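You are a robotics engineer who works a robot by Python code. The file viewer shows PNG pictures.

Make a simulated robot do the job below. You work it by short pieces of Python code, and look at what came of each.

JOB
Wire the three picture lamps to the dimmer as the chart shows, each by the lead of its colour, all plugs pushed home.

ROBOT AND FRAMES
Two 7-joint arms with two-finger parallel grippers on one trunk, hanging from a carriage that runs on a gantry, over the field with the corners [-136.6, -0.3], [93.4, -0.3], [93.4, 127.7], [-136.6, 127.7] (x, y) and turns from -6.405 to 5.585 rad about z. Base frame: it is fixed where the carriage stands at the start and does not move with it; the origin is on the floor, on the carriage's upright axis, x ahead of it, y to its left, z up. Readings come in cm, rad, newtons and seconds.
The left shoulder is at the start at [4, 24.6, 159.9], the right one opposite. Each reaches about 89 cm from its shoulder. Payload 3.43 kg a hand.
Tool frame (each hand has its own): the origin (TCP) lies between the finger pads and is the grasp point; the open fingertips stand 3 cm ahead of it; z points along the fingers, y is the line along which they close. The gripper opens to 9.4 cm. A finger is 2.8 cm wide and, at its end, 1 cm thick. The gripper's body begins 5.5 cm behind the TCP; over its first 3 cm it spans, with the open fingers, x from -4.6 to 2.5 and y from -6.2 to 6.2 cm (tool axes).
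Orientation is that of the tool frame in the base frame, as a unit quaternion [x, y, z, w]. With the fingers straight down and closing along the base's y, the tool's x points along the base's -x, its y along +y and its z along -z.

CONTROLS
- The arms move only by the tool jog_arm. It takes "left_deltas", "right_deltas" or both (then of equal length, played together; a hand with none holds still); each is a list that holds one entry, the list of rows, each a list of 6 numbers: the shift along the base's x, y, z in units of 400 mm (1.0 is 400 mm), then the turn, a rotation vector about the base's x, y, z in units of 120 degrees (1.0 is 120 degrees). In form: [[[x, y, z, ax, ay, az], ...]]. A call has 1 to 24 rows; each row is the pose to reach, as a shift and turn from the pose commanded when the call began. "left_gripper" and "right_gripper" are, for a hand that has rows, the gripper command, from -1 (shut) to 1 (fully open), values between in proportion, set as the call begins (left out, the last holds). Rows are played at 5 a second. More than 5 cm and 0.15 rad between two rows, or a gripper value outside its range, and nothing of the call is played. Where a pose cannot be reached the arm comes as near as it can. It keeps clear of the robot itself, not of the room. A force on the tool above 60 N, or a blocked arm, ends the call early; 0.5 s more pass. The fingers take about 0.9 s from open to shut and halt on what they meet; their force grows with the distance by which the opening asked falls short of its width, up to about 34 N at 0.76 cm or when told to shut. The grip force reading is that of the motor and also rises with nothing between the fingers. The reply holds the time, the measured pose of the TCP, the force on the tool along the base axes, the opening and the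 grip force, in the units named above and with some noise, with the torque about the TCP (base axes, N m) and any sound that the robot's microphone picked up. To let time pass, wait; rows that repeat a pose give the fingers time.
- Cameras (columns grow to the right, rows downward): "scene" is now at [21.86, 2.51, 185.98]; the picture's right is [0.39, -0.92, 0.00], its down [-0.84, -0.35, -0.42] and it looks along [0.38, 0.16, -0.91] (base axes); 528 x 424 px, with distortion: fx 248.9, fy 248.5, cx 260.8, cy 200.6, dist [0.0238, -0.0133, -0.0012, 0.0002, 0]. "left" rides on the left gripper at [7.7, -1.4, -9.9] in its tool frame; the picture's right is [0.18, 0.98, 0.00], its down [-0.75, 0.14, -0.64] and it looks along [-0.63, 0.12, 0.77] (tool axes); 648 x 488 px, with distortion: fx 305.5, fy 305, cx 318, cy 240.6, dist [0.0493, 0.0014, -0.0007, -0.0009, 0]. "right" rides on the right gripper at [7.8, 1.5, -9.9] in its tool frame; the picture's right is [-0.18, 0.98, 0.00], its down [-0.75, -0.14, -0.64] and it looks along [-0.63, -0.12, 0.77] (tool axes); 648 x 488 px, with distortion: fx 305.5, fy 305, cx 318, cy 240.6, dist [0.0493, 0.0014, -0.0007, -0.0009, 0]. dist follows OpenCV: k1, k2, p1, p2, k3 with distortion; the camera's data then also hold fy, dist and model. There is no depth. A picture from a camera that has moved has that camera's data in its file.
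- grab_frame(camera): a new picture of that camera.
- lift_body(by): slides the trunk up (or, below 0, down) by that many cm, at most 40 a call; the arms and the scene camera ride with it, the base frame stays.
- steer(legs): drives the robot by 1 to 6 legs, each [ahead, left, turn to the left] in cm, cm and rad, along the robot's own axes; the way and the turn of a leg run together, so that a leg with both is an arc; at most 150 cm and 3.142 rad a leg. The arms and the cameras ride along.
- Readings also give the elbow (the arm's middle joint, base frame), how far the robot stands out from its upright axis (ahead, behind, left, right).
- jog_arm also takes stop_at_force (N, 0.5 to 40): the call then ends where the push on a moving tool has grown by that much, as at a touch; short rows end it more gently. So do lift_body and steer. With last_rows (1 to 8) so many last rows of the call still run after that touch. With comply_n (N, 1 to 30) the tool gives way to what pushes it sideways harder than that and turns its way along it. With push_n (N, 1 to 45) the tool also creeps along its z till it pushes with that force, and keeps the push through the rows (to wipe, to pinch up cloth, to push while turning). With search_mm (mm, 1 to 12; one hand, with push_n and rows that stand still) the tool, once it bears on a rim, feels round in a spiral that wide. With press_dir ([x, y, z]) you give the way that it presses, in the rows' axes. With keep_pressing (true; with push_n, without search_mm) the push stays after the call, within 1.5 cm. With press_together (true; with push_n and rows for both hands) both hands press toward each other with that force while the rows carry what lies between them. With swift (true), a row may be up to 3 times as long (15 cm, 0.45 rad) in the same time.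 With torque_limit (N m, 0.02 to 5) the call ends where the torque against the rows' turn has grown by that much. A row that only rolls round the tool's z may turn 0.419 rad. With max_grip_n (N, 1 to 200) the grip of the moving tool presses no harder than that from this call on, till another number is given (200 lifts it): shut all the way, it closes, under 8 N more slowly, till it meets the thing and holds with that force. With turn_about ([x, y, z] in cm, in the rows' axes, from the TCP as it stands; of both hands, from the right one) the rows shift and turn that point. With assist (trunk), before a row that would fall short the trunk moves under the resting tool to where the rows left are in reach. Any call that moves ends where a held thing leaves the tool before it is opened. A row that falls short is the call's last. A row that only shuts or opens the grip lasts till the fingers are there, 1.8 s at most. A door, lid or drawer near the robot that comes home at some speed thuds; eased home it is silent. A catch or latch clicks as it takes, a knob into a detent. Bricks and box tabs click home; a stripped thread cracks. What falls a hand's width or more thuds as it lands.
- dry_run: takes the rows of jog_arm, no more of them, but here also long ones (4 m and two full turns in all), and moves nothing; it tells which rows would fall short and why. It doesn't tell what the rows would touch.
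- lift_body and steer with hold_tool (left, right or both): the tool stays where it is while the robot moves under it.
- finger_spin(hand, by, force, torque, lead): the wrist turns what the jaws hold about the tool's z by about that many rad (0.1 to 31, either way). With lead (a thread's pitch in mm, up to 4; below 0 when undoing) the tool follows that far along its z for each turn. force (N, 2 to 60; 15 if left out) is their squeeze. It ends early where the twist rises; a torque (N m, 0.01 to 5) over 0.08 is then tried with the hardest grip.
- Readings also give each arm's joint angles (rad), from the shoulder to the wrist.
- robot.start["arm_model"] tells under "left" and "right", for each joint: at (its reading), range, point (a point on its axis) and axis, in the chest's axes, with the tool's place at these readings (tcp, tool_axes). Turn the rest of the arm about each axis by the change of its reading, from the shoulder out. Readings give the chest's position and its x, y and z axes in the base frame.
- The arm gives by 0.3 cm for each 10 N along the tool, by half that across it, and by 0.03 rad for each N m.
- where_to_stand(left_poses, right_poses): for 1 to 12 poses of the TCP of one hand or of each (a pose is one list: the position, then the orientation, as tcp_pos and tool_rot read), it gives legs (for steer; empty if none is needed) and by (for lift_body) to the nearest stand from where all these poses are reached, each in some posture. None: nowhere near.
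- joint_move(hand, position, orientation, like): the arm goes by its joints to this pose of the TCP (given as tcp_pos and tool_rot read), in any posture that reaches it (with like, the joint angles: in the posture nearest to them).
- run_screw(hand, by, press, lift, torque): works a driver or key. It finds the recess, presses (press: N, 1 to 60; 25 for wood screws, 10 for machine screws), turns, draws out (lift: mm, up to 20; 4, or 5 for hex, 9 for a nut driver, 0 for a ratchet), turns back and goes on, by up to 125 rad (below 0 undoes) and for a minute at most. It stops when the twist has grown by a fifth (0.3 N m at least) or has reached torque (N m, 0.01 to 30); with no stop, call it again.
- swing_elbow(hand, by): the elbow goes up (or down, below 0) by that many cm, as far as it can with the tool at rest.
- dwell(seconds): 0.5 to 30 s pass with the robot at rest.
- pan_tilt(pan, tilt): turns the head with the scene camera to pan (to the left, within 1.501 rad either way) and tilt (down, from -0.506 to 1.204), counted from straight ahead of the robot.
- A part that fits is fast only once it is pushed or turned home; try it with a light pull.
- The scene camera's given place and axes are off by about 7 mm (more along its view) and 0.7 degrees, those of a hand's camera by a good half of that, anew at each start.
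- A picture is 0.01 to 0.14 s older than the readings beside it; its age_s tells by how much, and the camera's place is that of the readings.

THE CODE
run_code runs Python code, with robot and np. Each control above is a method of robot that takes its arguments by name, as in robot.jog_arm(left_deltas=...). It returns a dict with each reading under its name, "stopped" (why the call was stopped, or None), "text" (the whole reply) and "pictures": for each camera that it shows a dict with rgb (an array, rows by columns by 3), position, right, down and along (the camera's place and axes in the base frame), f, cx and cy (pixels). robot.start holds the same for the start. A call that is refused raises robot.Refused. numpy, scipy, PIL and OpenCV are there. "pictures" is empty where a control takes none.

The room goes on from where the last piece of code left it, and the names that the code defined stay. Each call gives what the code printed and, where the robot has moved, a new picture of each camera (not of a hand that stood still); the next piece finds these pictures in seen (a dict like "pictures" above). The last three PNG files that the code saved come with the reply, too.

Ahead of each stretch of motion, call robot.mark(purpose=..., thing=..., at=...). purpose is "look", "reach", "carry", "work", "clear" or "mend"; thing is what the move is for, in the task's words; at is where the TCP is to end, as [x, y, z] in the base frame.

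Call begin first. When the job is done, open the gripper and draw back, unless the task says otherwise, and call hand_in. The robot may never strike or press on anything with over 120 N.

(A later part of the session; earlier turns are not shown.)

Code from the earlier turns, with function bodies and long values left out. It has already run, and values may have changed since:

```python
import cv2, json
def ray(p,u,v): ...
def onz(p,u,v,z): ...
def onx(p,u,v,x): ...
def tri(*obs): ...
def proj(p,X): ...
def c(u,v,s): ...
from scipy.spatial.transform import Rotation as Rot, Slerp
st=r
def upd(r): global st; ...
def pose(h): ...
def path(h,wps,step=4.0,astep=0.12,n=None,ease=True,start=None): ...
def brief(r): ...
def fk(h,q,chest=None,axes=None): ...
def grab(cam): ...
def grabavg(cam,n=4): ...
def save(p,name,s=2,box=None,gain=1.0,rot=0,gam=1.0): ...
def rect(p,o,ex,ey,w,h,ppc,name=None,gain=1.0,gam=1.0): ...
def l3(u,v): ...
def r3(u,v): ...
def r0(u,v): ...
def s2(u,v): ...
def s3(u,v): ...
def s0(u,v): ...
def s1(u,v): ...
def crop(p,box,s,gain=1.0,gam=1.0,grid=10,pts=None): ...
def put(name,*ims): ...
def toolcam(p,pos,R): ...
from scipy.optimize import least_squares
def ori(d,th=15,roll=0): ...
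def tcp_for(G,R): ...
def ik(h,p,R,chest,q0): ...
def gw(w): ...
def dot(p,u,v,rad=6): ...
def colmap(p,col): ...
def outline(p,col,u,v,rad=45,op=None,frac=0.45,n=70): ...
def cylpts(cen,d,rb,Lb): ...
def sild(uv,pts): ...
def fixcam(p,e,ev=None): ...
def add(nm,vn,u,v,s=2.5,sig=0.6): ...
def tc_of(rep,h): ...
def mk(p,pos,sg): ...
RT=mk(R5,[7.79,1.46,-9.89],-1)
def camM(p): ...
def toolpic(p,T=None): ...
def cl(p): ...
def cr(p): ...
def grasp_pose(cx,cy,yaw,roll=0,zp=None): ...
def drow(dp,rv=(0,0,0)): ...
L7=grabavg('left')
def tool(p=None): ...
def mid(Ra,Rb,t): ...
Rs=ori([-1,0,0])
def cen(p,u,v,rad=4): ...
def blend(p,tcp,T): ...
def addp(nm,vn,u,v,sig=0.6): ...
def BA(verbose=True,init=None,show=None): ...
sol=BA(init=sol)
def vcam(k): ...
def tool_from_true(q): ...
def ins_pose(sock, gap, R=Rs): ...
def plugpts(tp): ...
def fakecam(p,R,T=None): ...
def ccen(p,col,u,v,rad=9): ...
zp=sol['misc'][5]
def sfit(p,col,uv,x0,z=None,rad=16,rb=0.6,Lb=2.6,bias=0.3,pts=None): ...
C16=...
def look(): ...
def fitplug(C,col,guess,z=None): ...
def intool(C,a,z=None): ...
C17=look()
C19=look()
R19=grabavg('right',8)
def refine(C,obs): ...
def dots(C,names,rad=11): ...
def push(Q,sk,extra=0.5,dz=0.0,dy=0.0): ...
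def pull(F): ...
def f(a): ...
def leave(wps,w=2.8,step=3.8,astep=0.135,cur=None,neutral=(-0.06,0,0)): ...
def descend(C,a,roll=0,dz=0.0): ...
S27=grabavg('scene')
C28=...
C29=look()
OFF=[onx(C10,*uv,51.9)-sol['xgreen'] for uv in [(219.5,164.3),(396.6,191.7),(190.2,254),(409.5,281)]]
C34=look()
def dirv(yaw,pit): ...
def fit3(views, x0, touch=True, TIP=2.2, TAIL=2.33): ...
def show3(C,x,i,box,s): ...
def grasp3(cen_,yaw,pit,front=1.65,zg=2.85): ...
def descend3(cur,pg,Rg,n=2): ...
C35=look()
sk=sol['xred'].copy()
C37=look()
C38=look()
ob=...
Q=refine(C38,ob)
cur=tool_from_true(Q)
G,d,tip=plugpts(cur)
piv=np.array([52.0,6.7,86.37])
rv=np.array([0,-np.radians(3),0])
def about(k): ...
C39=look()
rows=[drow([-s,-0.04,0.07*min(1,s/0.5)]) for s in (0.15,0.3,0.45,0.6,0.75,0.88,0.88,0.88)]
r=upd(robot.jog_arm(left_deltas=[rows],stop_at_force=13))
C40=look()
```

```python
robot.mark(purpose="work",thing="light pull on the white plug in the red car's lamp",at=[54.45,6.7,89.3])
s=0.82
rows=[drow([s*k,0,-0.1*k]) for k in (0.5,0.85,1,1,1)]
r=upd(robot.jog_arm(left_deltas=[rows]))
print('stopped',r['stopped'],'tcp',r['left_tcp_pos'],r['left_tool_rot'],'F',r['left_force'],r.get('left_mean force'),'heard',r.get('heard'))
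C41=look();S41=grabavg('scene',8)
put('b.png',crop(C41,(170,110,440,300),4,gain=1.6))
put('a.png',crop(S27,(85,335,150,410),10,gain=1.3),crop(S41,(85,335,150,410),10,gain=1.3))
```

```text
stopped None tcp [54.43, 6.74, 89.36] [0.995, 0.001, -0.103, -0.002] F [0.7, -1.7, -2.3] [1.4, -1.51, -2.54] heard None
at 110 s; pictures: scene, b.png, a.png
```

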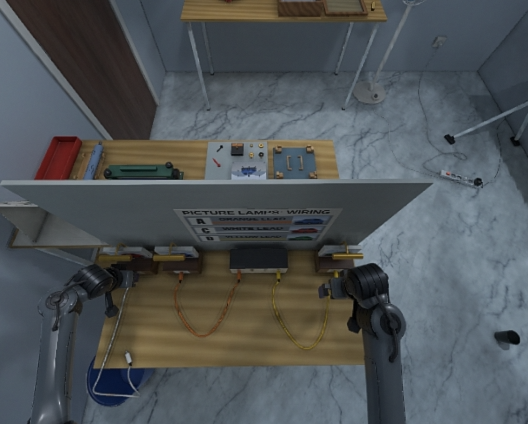

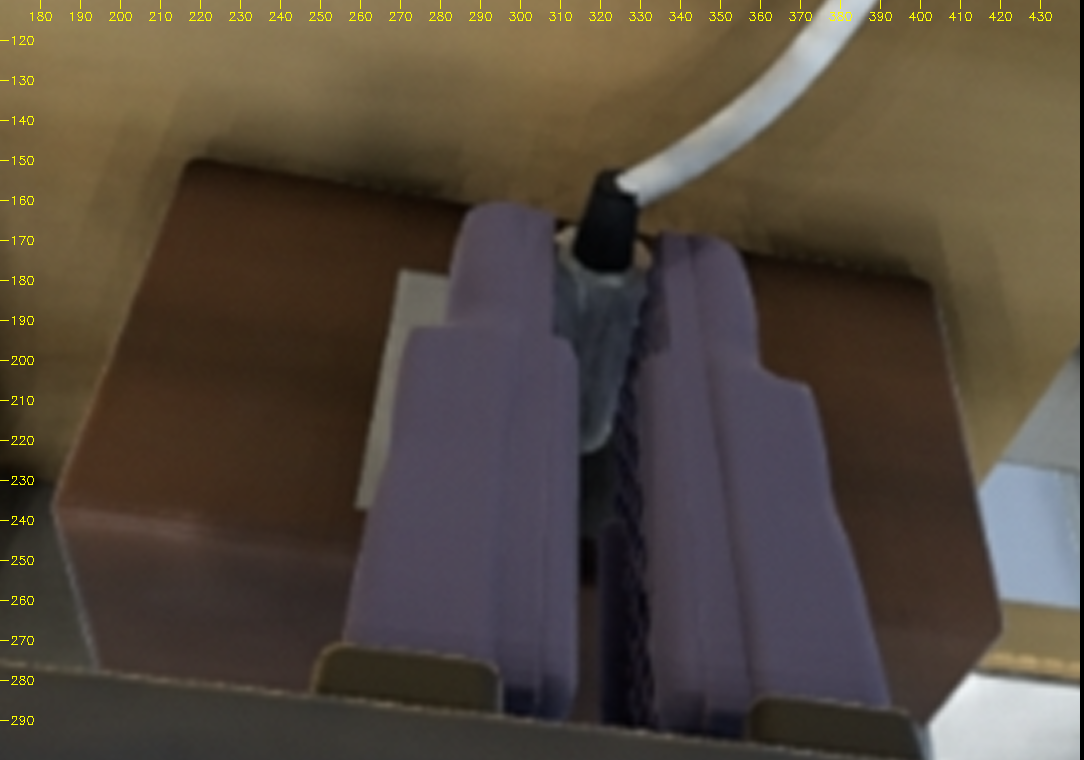

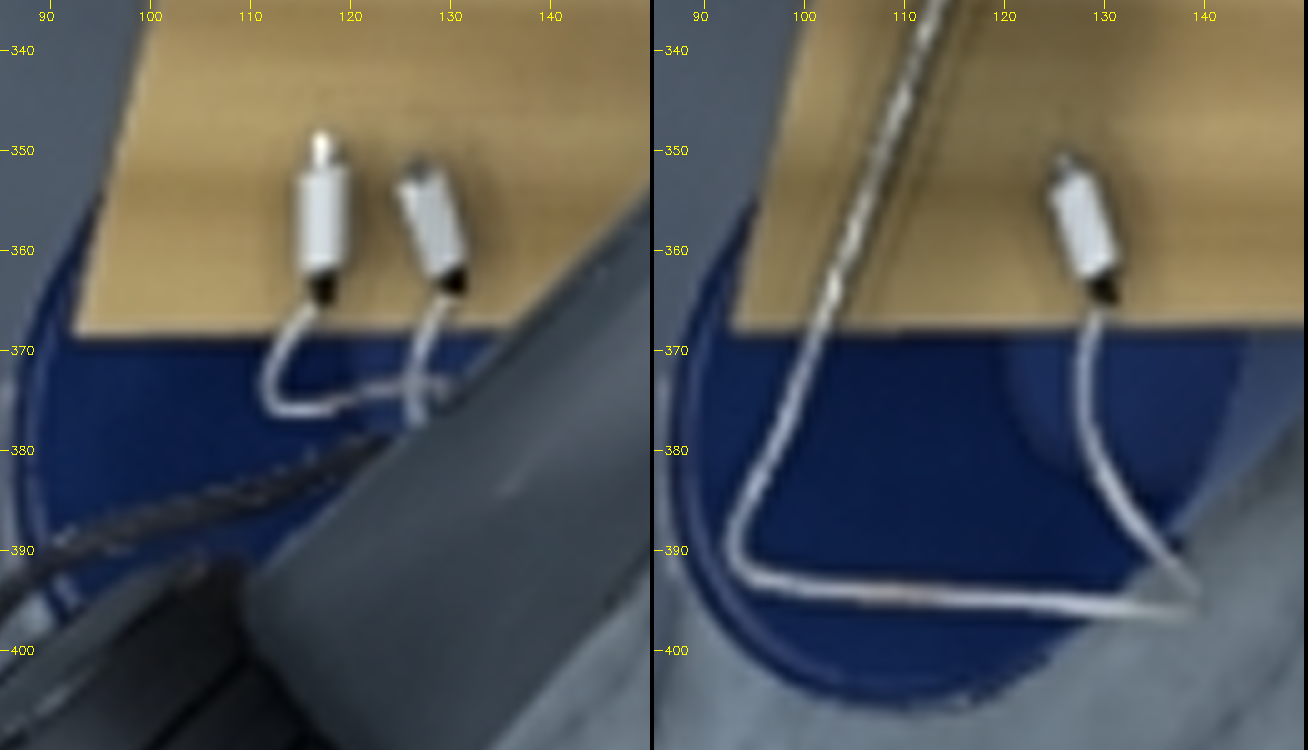

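```python
rows=[drow([0.2*k,-0.02,-0.06*k]) for k in (0.7,1,1,1)]
r=upd(robot.jog_arm(left_deltas=[rows]))
print('stopped',r['stopped'],'tcp',r['left_tcp_pos'],'F',r['left_force'],r.get('left_mean force'),'heard',r.get('heard'))
C42=look();put('b.png',crop(C41,(250,140,350,260),6,gain=1.9),crop(C42,(250,140,350,260),6,gain=1.9))
Sb=dict(S41);Sb['position']=np.array(S41['position'])+[0.07,0.26,0]
tail=onz(Sb,130.2,365.2,82.27);print('tail',tail)
o,dv=ray(Sb,125.8,350.0)
for z in (82.8,83.2,83.6,84,84.4):
    t=onz(Sb,125.8,350.0,z);d=t-tail;print(z,t,np.linalg.norm(d).round(2),np.degrees(np.arcsin(d[2]/np.linalg.norm(d))).round(1),np.arctan2(d[0],-d[1]).round(3))
```

```text
stopped None tcp [54.48, 6.76, 89.39] F [-3.7, -2.4, -2.9] [-2.35, -2.19, -3.05] heard None
tail [79.751  9.615 82.27 ]
82.8 [75.63   7.502 82.8  ] 4.66 6.5 -1.097
83.2 [75.604  7.687 83.2  ] 4.67 11.5 -1.136
83.6 [75.578  7.872 83.6  ] 4.71 16.4 -1.175
84 [75.552  8.058 84.   ] 4.8 21.1 -1.216
84.4 [75.526  8.243 84.4  ] 4.93 25.6 -1.257
at 111 s; pictures: scene, b.png
```

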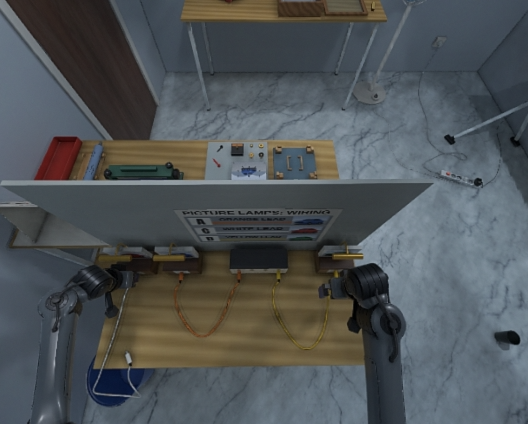

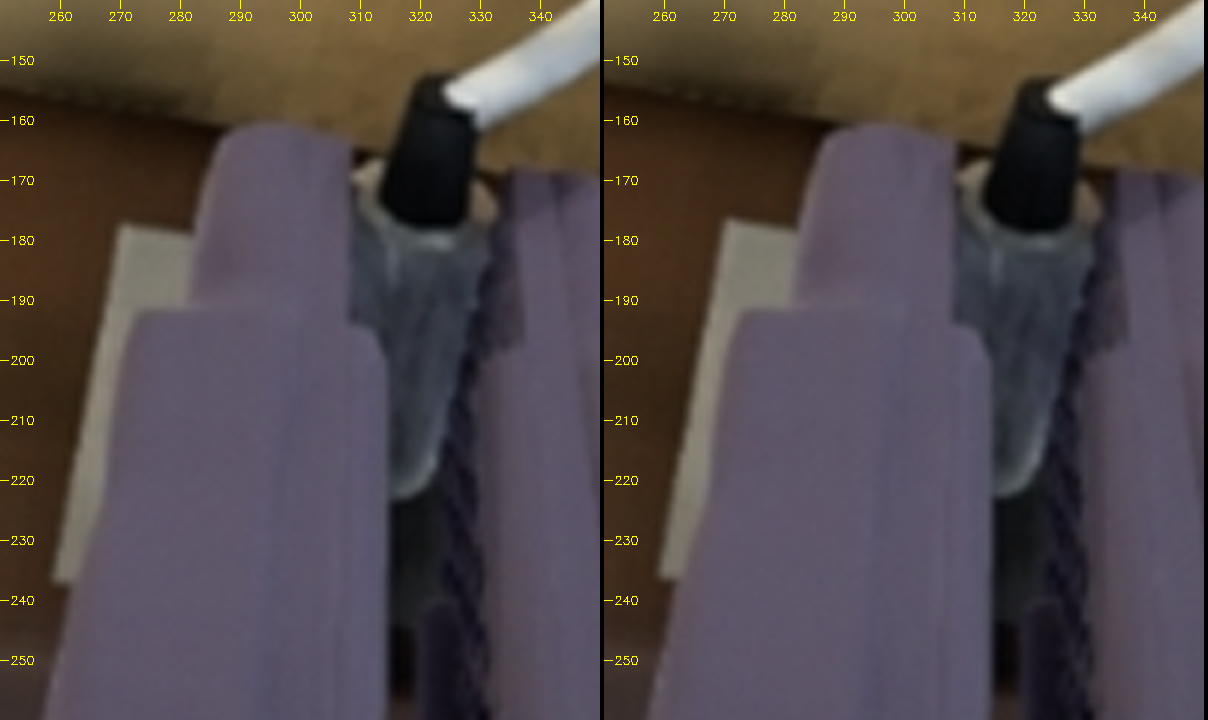

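```python
cur=tool_from_true(C42)
gb=[77.7,8.8,83.0,-1.19,np.radians(18)]
pg,Rg=grasp3(gb[:3],gb[3],gb[4]);pre=pg-Rg.apply([0,0,4.2]);print(pg,pre)
rows,ok=leave([([58.5,7.2,94],mid(cur[1],Rg,0.15)),([75,10,93.5],mid(cur[1],Rg,0.85)),(pre,Rg)],cur=cur,neutral=(-0.1,-0.03,-0.05),step=3.5)
print(robot.dry_run(left_deltas=[path('left',[([58.5,7.2,94],cur[1]),([75,10,93.5],Rg),(pre,Rg),(pg,Rg)],start=cur)])['text'])
if ok:
    robot.mark(purpose="reach",thing="white lead's second plug (after letting go of the first)",at=[float(x) for x in pg])
    r=upd(robot.jog_arm(left_deltas=[rows],left_gripper=gw(2.9)));brief(r)
    C43=look();S43=grabavg('scene',8);d=dirv(gb[3],gb[4]);cb=np.array(gb[:3])
    put('a.png',crop(C43,(260,100,390,220),9,gain=1.3,pts=proj(C43,np.vstack([cylpts(cb,d,0.61,2.62),cb+d*2.15,cb-d*2.34]))))
    put('b.png',crop(S43,(85,255,200,410),7,gain=1.4))
```

```text
[79.45   9.501 85.282] [81.574 10.351 88.804]
13 every row is in reach
every row is in reach
stopped : None | time_s : 113.8 | left_tcp_pos : [81.78, 10.42, 88.74] | left_tool_rot : [0.943, 0.177, -0.276, 0.054] | left_force : [0.7, 0.2, 0.4] | left_ft_torque : [0.0, 0.01, -0.02] | left_grip_width : 2.88 | left_finger_force : 0.0 | left_joint angles : [-1.009, -0.087, 0.405, 1.906, -0.211, -0.335, 0.298] | left_elbow : [115.35, 27.4, 128.16] | right_tcp_pos : [60.87, 73.2, 100.31] | right_tool_rot : [1.0, -0.001, -0.001, 0.001] | right_force : [-0.6, -0.2, -0.4] | right_ft_torque : [0.01, 0.01, -0.03] | right_grip_width : 9.41 | right_finger_force : 0.1 | right_joint angles : [-0.335, -0.101, 0.089, 2.091, -0.361, -1.758, 0.239] | right_elbow : [96.56, 71.21, 115.72] | left joints allow a turn about the tool's z of : [4.014, -0.524] | trunk travel left (down, up) : [-64.2, 13.9] | robot x, y, heading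 : [92.26, 50.05, 3.137] | stands out : [36.2, 31.2, 43.8, 30.9] | chest position : [92.27, 49.99, 148.9] | head pan, tilt : [-0.002, 1.098] |
at 114 s; pictures: scene, left, a.png, b.png
```

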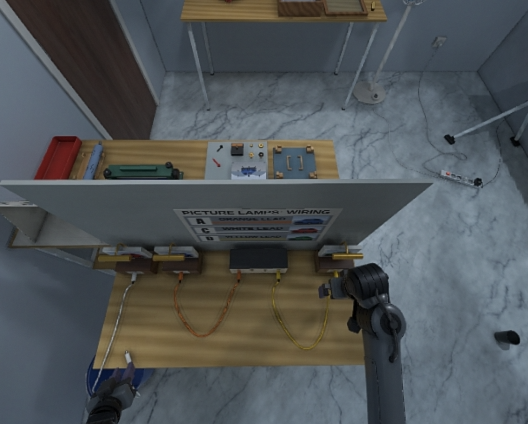

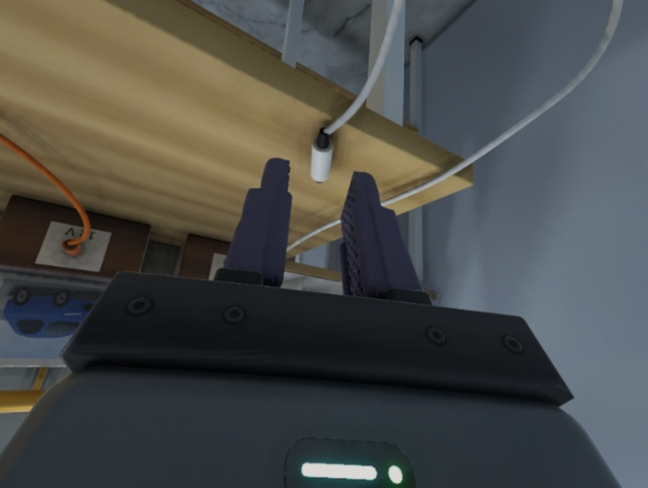

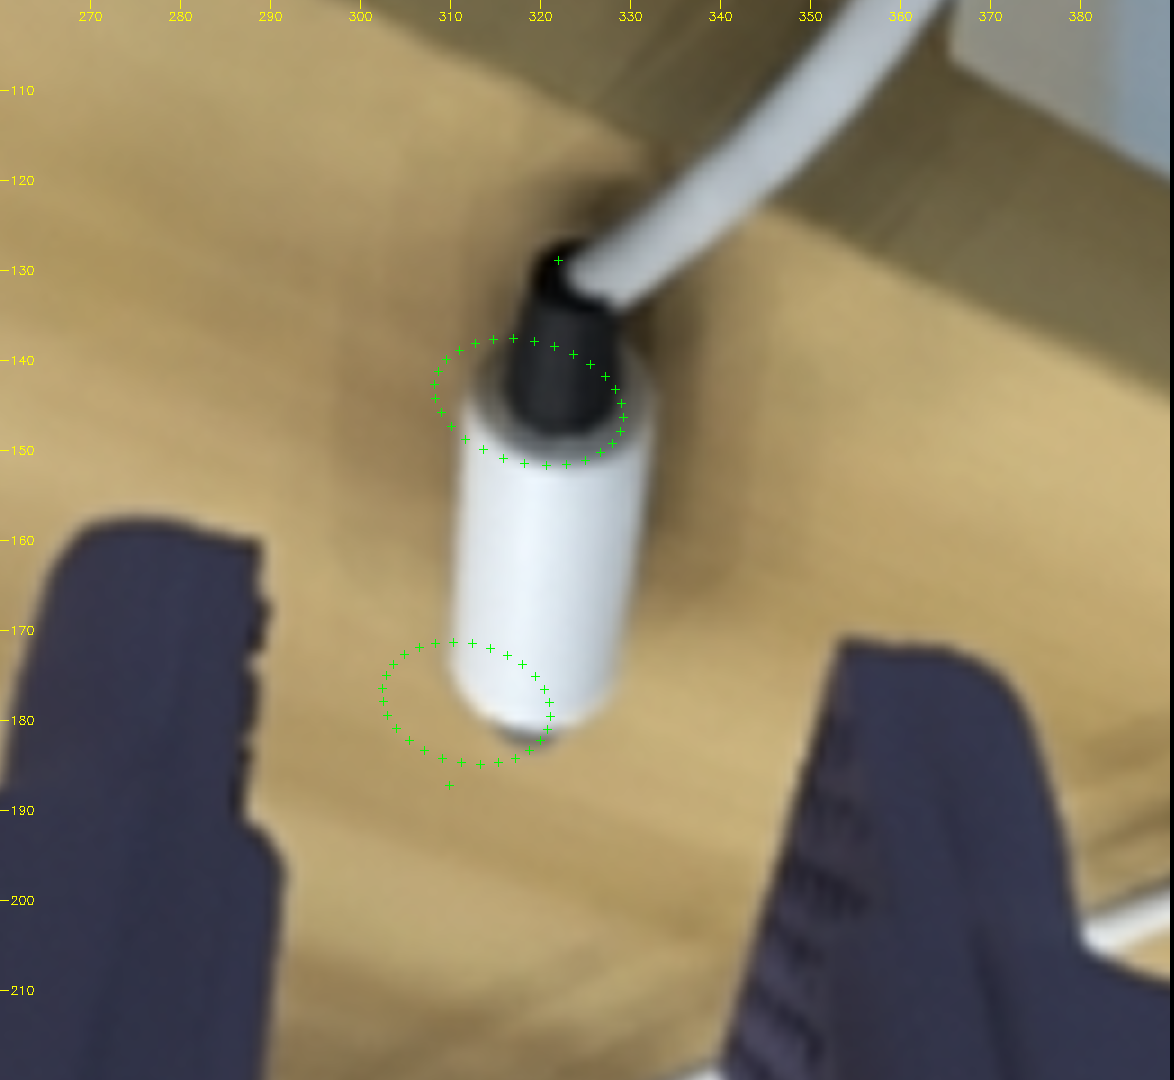

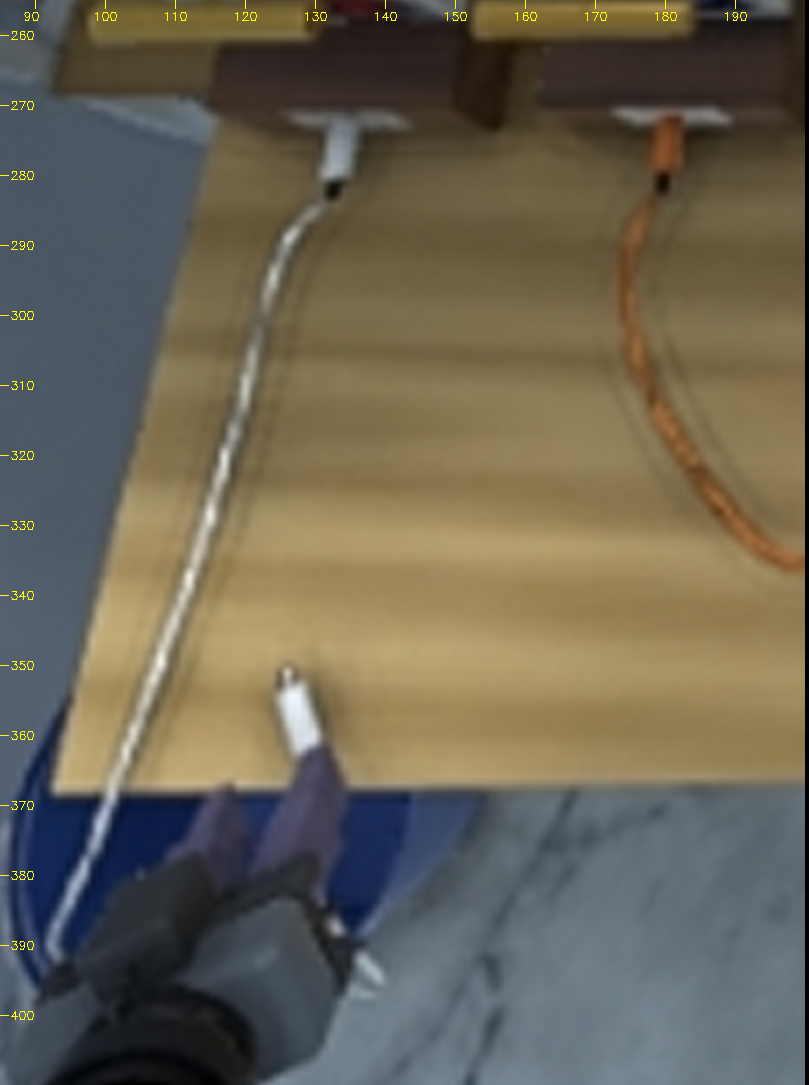

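```python
def ring(cen_,d,r_,s):
    e1=np.cross(d,[0,0,1.]);e1/=np.linalg.norm(e1);e2=np.cross(d,e1);t=np.linspace(0,2*np.pi,72,endpoint=False)
    return cen_+d*s+r_*(np.cos(t)[:,None]*e1+np.sin(t)[:,None]*e2)
SH=[(-2.36,0.27,-1),(-1.36,0.36,1),(1.40,0.55,1),(2.2,0.2,1)]
def feats(C,cen_,d,sh):
    out=[]
    for (s,r_,sg) in sh:
        uv=proj(C,ring(cen_,d,r_,s));out.append([uv[:,0].mean(),uv[:,1].max() if sg>0 else uv[:,1].min()])
    return np.array(out)
F28=[(322,124),(319.5,146.3),(312,186.3),(311,191)];F16=[(321,132.3),(319,153.7),(311,191.5),(310,196)];F29=[(326,157),(323.5,183.3),(313,223.7),(311,227.7)];F17=[(323,153.7),(321,180.3),(310.5,222.5),(309,226.3)]
cal=[(C28,F28,[62.966,14.282,-0.353]),(C16,F16,[69.31,33.368,0.17]),(C29,F29,[63.027,14.284,-0.365]),(C17,F17,[69.015,33.559,0.167])]
def fc(x):
    sh=[(x[i],SH[i][1],SH[i][2]) for i in range(4)];out=[]
    for j,(C,F,g0) in enumerate(cal):
        a=x[4+3*j:7+3*j];out+=[(feats(C,np.array([a[0],a[1],zp]),dirv(a[2],0),sh)-F).ravel()/0.4,(a-g0)/[0.05,0.05,0.05]]
    return np.concatenate(out)
s=least_squares(fc,np.r_[[h[0] for h in SH],np.ravel([k[2] for k in cal])]);sh=[(s.x[i],SH[i][1],SH[i][2]) for i in range(4)];print(s.x[:4],s.fun.std())
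def zc(p): return zp-0.6+max(0.6*np.cos(p)+1.31*abs(np.sin(p)),0.27*np.cos(p)+2.36*np.sin(p))
def fitp(C,F,x0):
    f=lambda a:(feats(C,np.array([a[0],a[1],zc(a[3])]),dirv(a[2],a[3]),sh)-F).ravel()
    s=least_squares(f,x0);print(s.x[:3],'z',round(zc(s.x[3]),2),'pitch',np.degrees(s.x[3]).round(1),'res',s.fun);return s.x
fitp(C34,[(323,121.5),(321,143.3),(313,184),(311,189.3)],[77.3,5.2,-1.36,0.05])
fitp(C35,[(326,154.8),(323.5,181),(312.5,222.3),(311,225.5)],[77.3,5.2,-1.36,0.05])
xb=fitp(C43,[(324,126.5),(322.3,148.5),(319,181.3),(318.7,183.7)],[77.7,8.8,-1.15,0.2])
print(proj(Sb,[np.array([xb[0],xb[1],zc(xb[3])])+dirv(xb[2],xb[3])*k for k in(2.25,-2.36)]))
```

```text
[-2.358 -1.408  1.479  2.278] 0.8345770701711249
[77.462  5.165 -1.359] z 82.63 pitch 2.5 res [ 0.41  -0.092 -0.527  0.098 -0.058  0.     0.175  0.006]
[77.492  5.201 -1.348] z 82.62 pitch 2.1 res [ 0.582  0.118 -0.863 -0.109  0.477 -0.151 -0.196  0.126]
[77.814  8.489 -1.09 ] z 82.74 pitch 7.3 res [-0.182  0.332  0.205 -0.377  0.218 -0.137 -0.237  0.132]
[[125.156 350.81 ]
 [129.703 365.798]]
at 114 s; pictures: none, as the robot has not moved
```

```python
cur=tool_from_true(C43);pit=np.radians(7.6)
pg,Rg=grasp3([xb[0],xb[1],zc(pit)],xb[2],pit,front=1.70)
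descend3(cur,pg,Rg,n=3)
C44=look();print(tool_from_true(C44)[0])
put('a.png',crop(C29,(270,130,370,240),7,gain=1.6),crop(C44,(270,130,370,240),7,gain=1.3))
```

```text
stopped None tcp [79.17, 9.18, 85.32] aim [79.137  9.179 85.32 ] F [-0.6, 0.1, -0.4] None
[79.179  9.191 85.36 ]
at 116 s; pictures: scene, left, a.png
```

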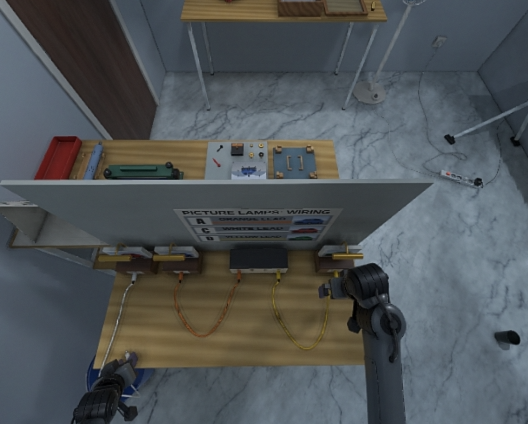

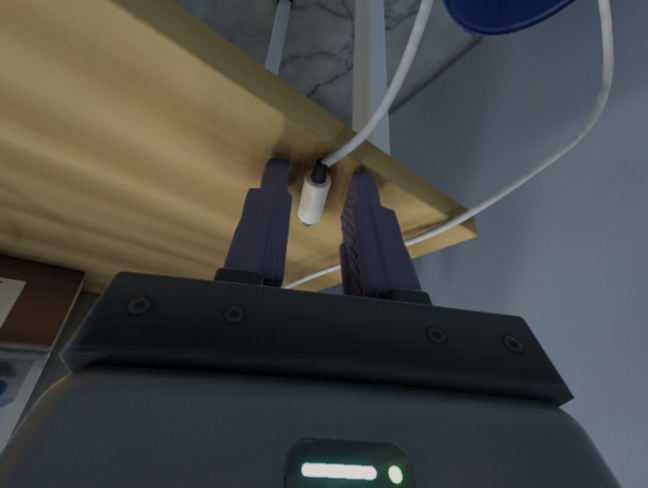

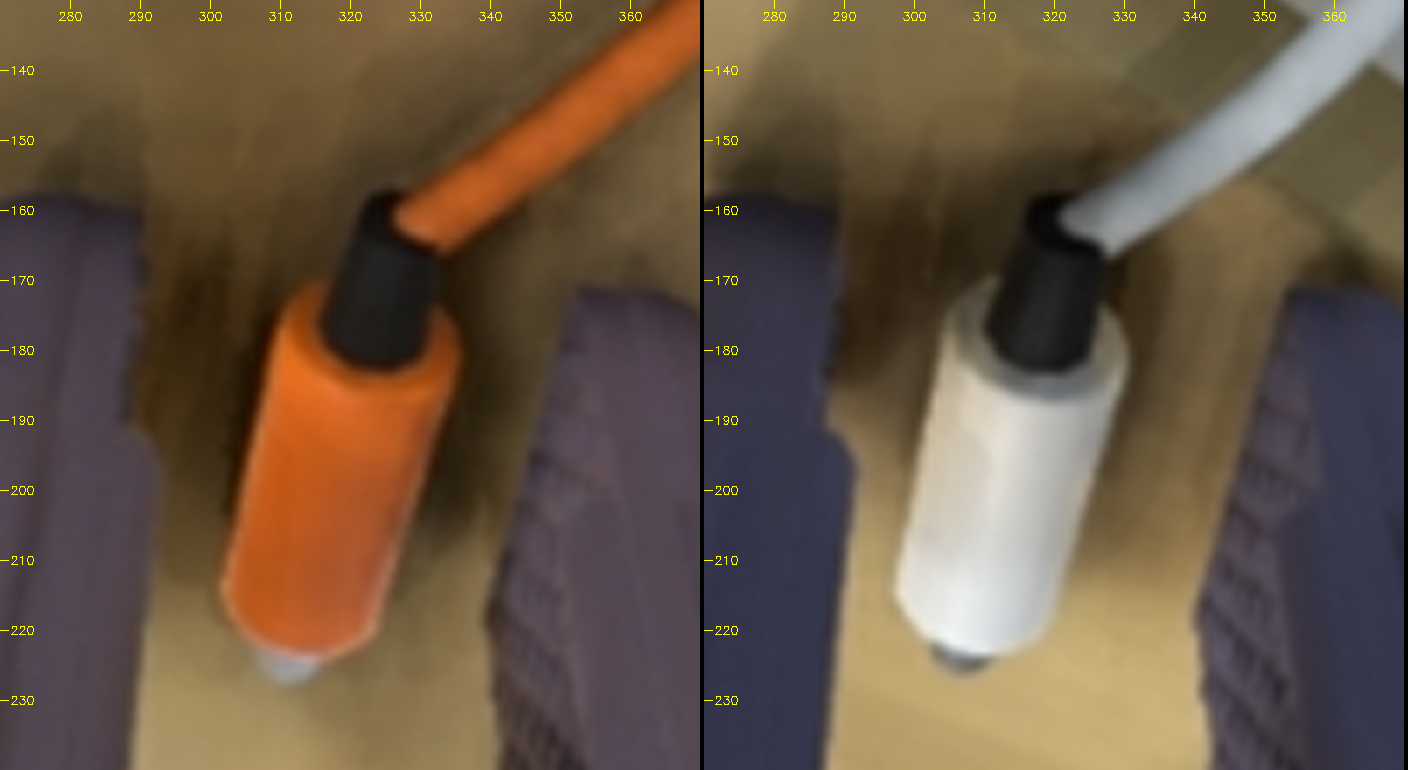

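```python
sh_=Rg.apply([0,-0.12,0])+[0,0,-0.06]
r=upd(robot.jog_arm(left_deltas=[[drow(sh_)]*4],left_gripper=-1));print(r['left_grip_width'],r['left_finger_force'],r['left_mean force'],r['left_tcp_pos'])
C45=look();cur=tool_from_true(C45);print(cur[0])
put('a.png',crop(L7,(280,140,360,240),8,gain=1.6),crop(C45,(280,140,360,240),8,gain=1.6))
held={'zg':2.83,'front':1.66}
sk=sol['xC'];pp=ins_pose(sk,0.8)
wps=[(cur[0]+[-0.3,0,3],cur[1]),([77,14,95],mid(cur[1],Rs,0.3)),([73,32,98],mid(cur[1],Rs,0.8)),([66,47.5,96],Rs),([61,51.5,91.5],Rs),(pp+[2.0,0,0.2],Rs)]
rows=path('left',wps,start=cur,step=3.2,astep=0.135)+path('left',[(pp+[0.7,0,0],Rs)],start=cur,n=1)+path('left',[(pp,Rs)],start=cur,n=1)
d=robot.dry_run(left_deltas=[rows])['text'];print(len(rows),d)
```

```text
1.1 34.5 [1.32, -0.92, 2.52] [79.11, 9.21, 85.31]
[79.122  9.237 85.317]
22 every row is in reach
at 117 s; pictures: scene, left, a.png
```

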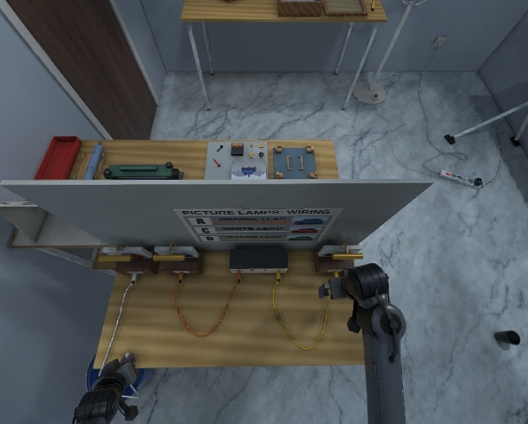

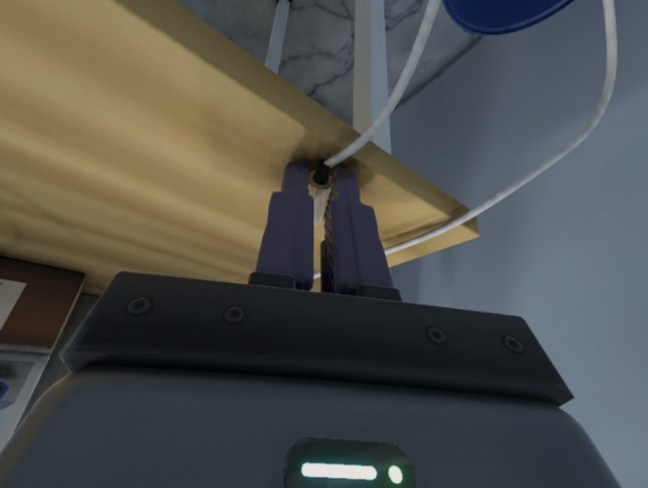

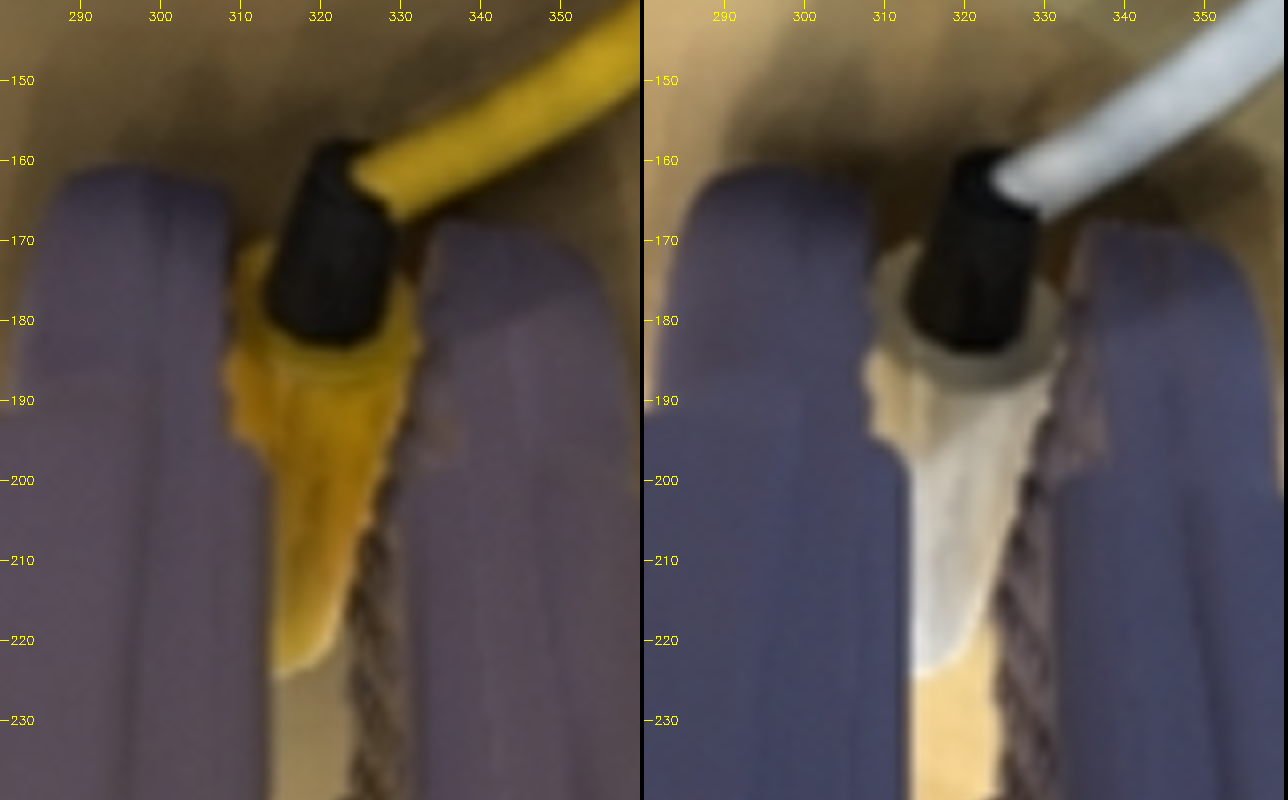

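```python
robot.mark(purpose="carry",thing="white lead's second plug to dimmer socket C",at=[float(x) for x in pp])
r=upd(robot.jog_arm(left_deltas=[rows]));brief(r)
C46=look();R46=grabavg('right',8);Rc=cr(blend(R46,st['right_tcp_pos'],RT))
Q=refine(C46,dots(C46,'AB',rad=12))
G,d,tip=plugpts(tool_from_true(Q));print('tip',tip,d)
put('a.png',crop(R46,(510,110,630,200),11,gain=2.0,pts=proj(Rc,[tip,sk,G+d*held['front']])))
put('b.png',crop(C46,(170,110,560,320),3.5,gain=1.6,pts=proj(Q,[tip]+[sol['x'+k] for k in('A','B','C','D')])))
put('c.png',crop(C45,(290,140,350,240),8,gain=1.6),crop(C46,(290,140,350,240),8,gain=2.0))
```

```text
stopped : None | time_s : 122.0 | left_tcp_pos : [56.15, 51.94, 89.1] | left_tool_rot : [0.991, 0.001, -0.131, 0.001] | left_force : [-0.3, 0.1, -0.1] | left_ft_torque : [0.03, 0.0, -0.02] | left_grip_width : 1.1 | left_finger_force : 33.6 | left_joint angles : [-0.065, -0.148, -0.757, 1.386, 0.813, -1.11, -0.044] | left_elbow : [88.29, 32.84, 115.68] | right_tcp_pos : [60.88, 73.22, 100.3] | right_tool_rot : [1.0, -0.001, -0.001, 0.001] | right_force : [-0.4, 0.3, -0.5] | right_ft_torque : [0.0, -0.05, 0.01] | right_grip_width : 9.41 | right_finger_force : 0.1 | right_joint angles : [-0.337, -0.099, 0.089, 2.087, -0.361, -1.756, 0.239] | right_elbow : [96.39, 71.53, 116.09] | left joints allow a turn about the tool's z of : [6.283, 0.0] | trunk travel left (down, up) : [-64.2, 13.9] | robot x, y, heading : [92.26, 50.05, 3.137] | stands out : [39.0, 10.5, 31.1, 30.9] | chest position : [92.37, 50.02, 148.93] | head pan, tilt : [-0.002, 1.1] | 
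refine [-0.009 -0.125 -0.117 -0.002 -0.001 -0.001] res [-0.606  1.098  0.716 -1.141]
tip [52.735 51.748 86.242] [-1.    -0.002  0.002]
at 122 s; pictures: scene, left, a.png, b.png, c.png
```

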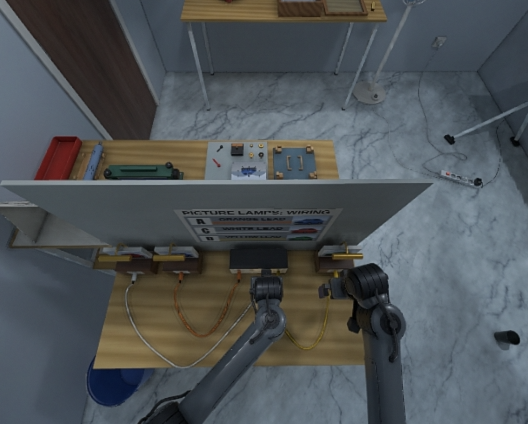

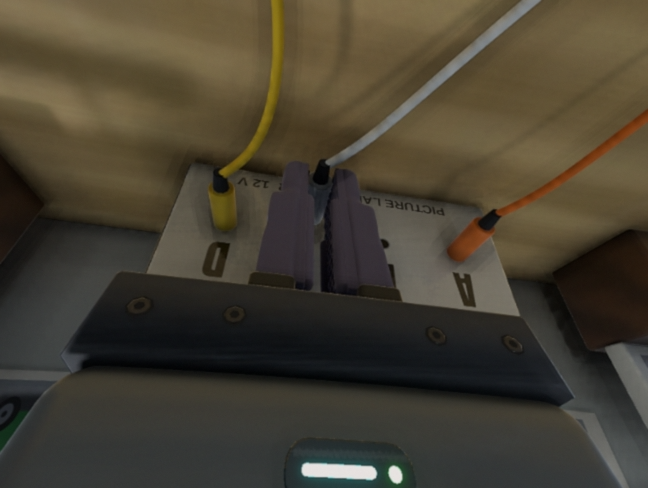

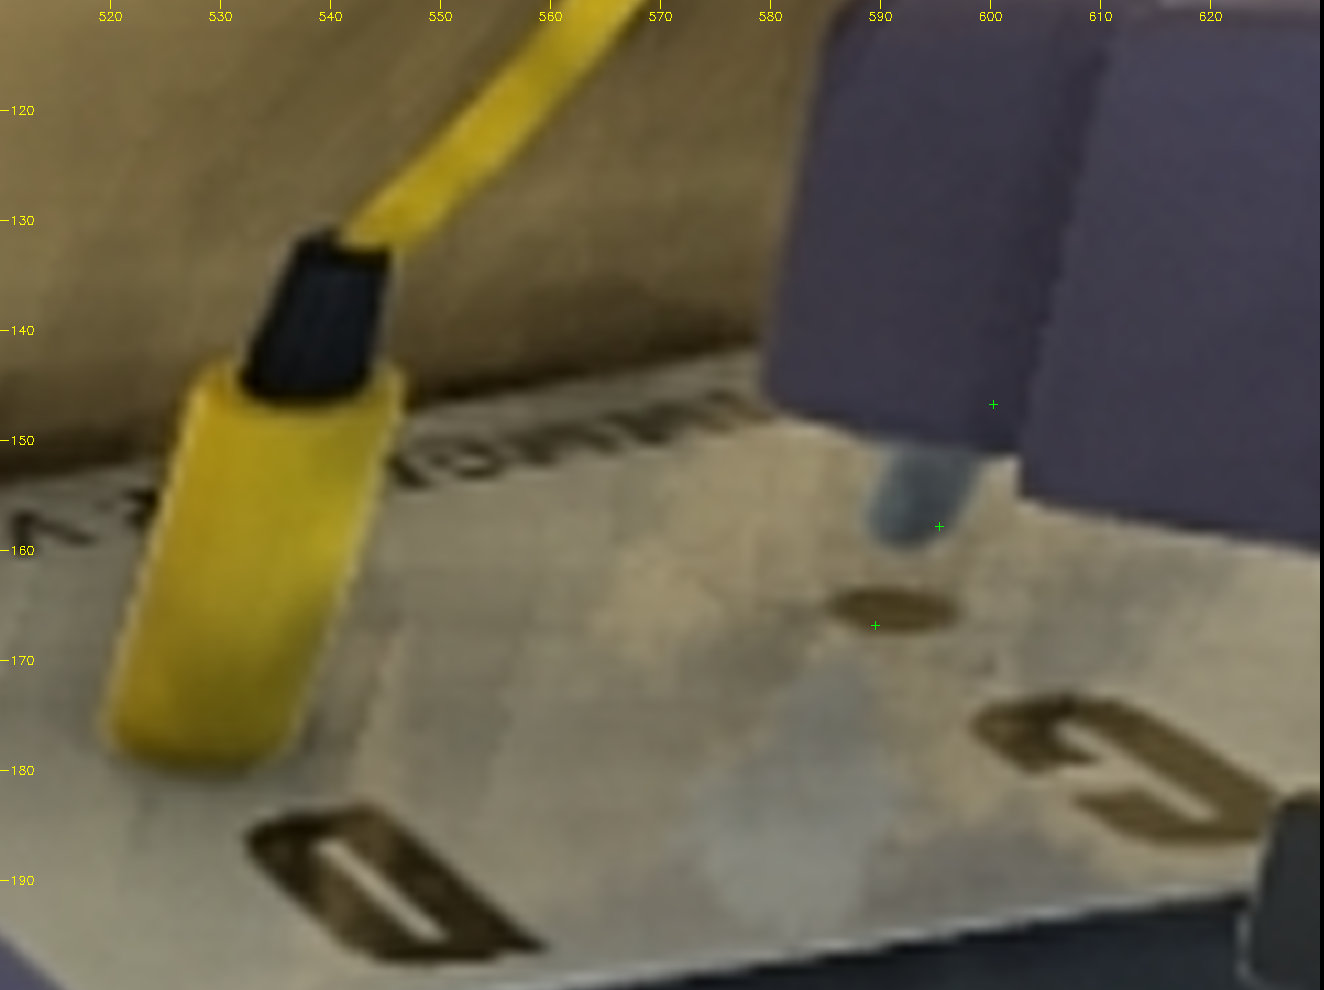

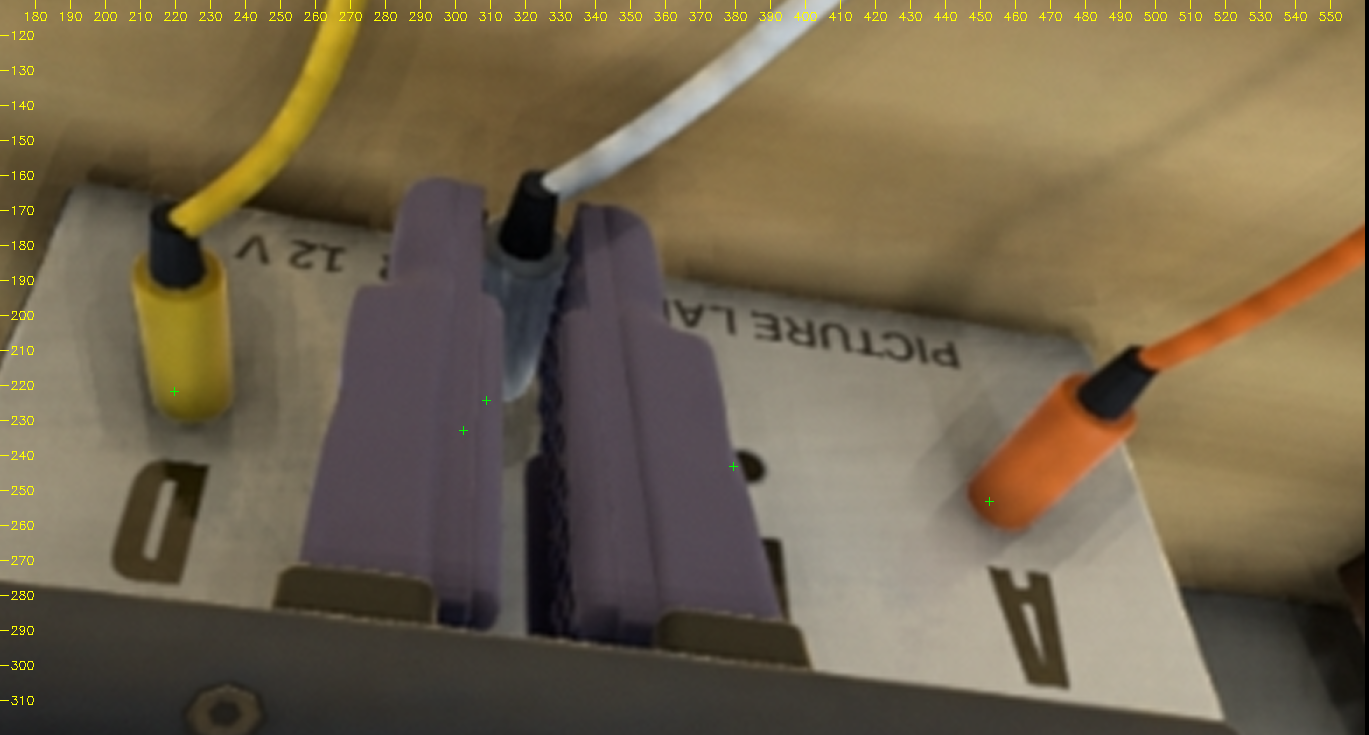

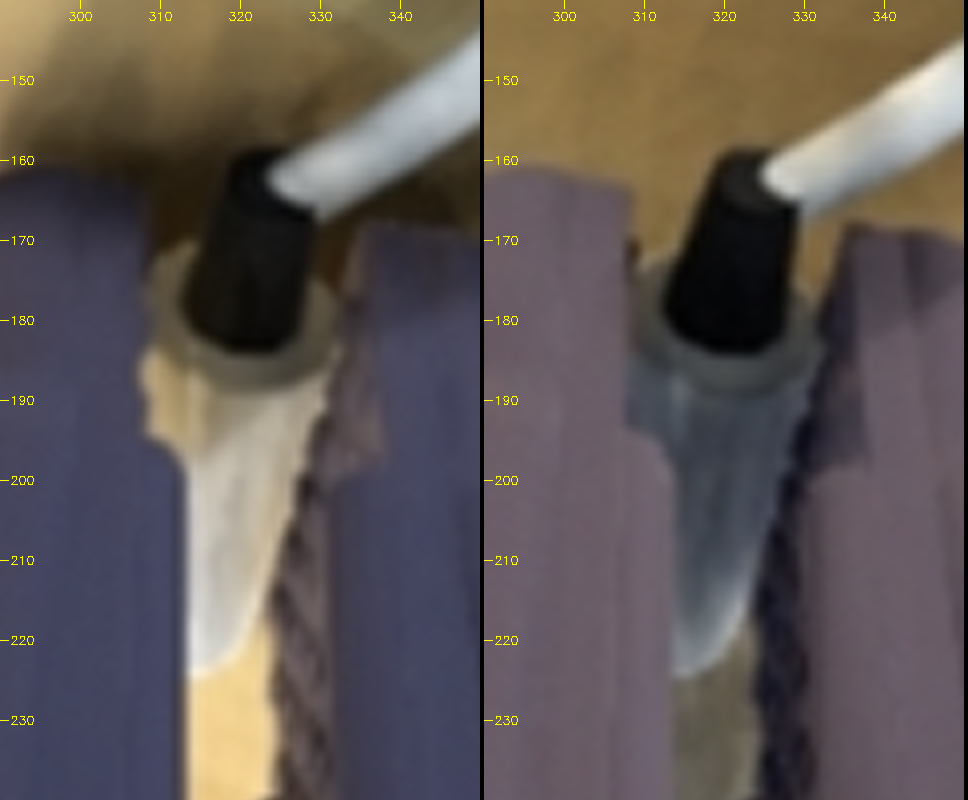

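```python
Q19=refine(C19,dots(C19,'AB'))
def patch_obs(Cref,Cnow,y0,y1,z0,z1,ppc=40,m=0.5):
    xf=sol['face'][0]
    T=rect(Cref,[xf,y0,z1],[0,1,0],[0,0,-1],y1-y0,z1-z0,ppc,gain=1.5).mean(2).astype(np.float32)
    I=rect(Cnow,[xf,y0-m,z1+m],[0,1,0],[0,0,-1],y1-y0+2*m,z1-z0+2*m,ppc,gain=1.5).mean(2).astype(np.float32)
    M=cv2.matchTemplate(I,T,cv2.TM_CCOEFF_NORMED);j,i=np.unravel_index(M.argmax(),M.shape)
    sub=lambda a,b,c_:0.5*(a-c_)/(a-2*b+c_)
    dy=(i+sub(*M[j,i-1:i+2]))/ppc-m;dz=-((j+sub(*M[j-1:j+2,i]))/ppc-m)
    X=np.array([xf,(y0+y1)/2,(z0+z1)/2]);print('match',round(float(M.max()),3),dy,dz)
    return (X,tuple(proj(Cnow,X+[0,dy,dz])[0]),0.4)
ob=[patch_obs(vcam('L8'),C46,55.7,57.6,87.2,89.7),patch_obs(Q19,C46,41.9,43.7,87.3,89.7),patch_obs(Q19,C46,42.8,46.5,82.5,83.9)]
Q=refine(C46,ob);G,d,tip=plugpts(tool_from_true(Q));print('tip',tip,d,'socket',sk)
print('B,D,A predicted',proj(Q,[sol['xB'],sol['xD'],sol['xA']]).ravel())
# side view check, anchored on socket C
Rq=refine(Rc,[('C',dot(R46,591,165.5,rad=9),0.2)])
print('side: tip predicted',proj(Rq,tip+[0.15,0,0]),'seen about (592.7,157.3)')
J=np.array([proj(Rq,tip+e*0.1)[0]-proj(Rq,tip)[0] for e in np.eye(3)])/0.1;print(J)
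```

```text
refine [ 0.051 -0.025 -0.052  0.    -0.001  0.   ] res [-0.009 -0.071  0.043  0.004]
match 0.9 -0.12631174214184282 0.05733674466609956
match 0.97 -0.10819220021367071 0.06323915049433709
match 0.966 -0.10031777385156604 0.0870864398777485
refine [ 0.022  0.106 -0.039  0.001 -0.001 -0.   ] res [-0.048  0.037 -0.088  0.015  0.062 -0.126]
tip [52.765 51.997 86.318] [-1.    -0.002  0.002] socket [52.063 52.007 86.394]
B,D,A predicted [383.187 243.208 224.72  221.345 455.959 253.189]
refine [-0.068  0.034  0.018  0.     0.001 -0.001] res [-0.006  0.022]
side: tip predicted [[594.349 155.282]] seen about (592.7,157.3)
[[  5.133 -11.621]
 [-14.552   2.483]
 [  8.716   5.394]]
at 122 s; pictures: none, as the robot has not moved
```

```python
robot.mark(purpose="work",thing="push the white plug home in socket C",at=[54.6,52.0,89.25])
x0=st['left_tcp_pos'][0]
rows=[drow([-s,-0.01,z]) for s,z in ((0.22,0.12),(0.45,0.13),(0.65,0.13),(0.88,0.14),(1.12,0.16),(1.36,0.18),(1.6,0.19),(1.85,0.2),(2.05,0.2),(2.05,0.2),(2.05,0.2))]
r=upd(robot.jog_arm(left_deltas=[rows],stop_at_force=18))
print('stopped',r['stopped'],'tcp',r['left_tcp_pos'],'went',round(x0-r['left_tcp_pos'][0],2),'F',r['left_force'],r.get('left_mean force'),'heard',r.get('heard'),'w',r['left_grip_width'])
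C47=look()
ob=[patch_obs(vcam('L8'),C47,55.7,57.6,87.2,89.7),patch_obs(Q19,C47,41.9,43.7,87.3,89.7),patch_obs(Q19,C47,42.8,46.2,82.5,83.9)]
Q=refine(C47,ob);print('tip',plugpts(tool_from_true(Q))[2])
put('b.png',crop(C47,(170,110,560,320),3.5,gain=1.6))
```

```text
stopped None tcp [54.67, 52.0, 89.21] went 1.48 F [8.7, -1.0, 2.0] [8.34, -0.37, 1.6] heard snap w 1.1
match 0.895 0.055127148702740714 0.07080236189067363
match 0.969 0.012653926759958245 0.05183606296777726
match 0.965 0.031240062043070838 0.04522802755236627
refine [-0.031 -0.044 -0.078 -0.001 -0.    -0.   ] res [ 0.083 -0.085 -0.1    0.047  0.051  0.016]
tip [51.342 51.997 86.439]
at 124 s; pictures: scene, left, b.png
```

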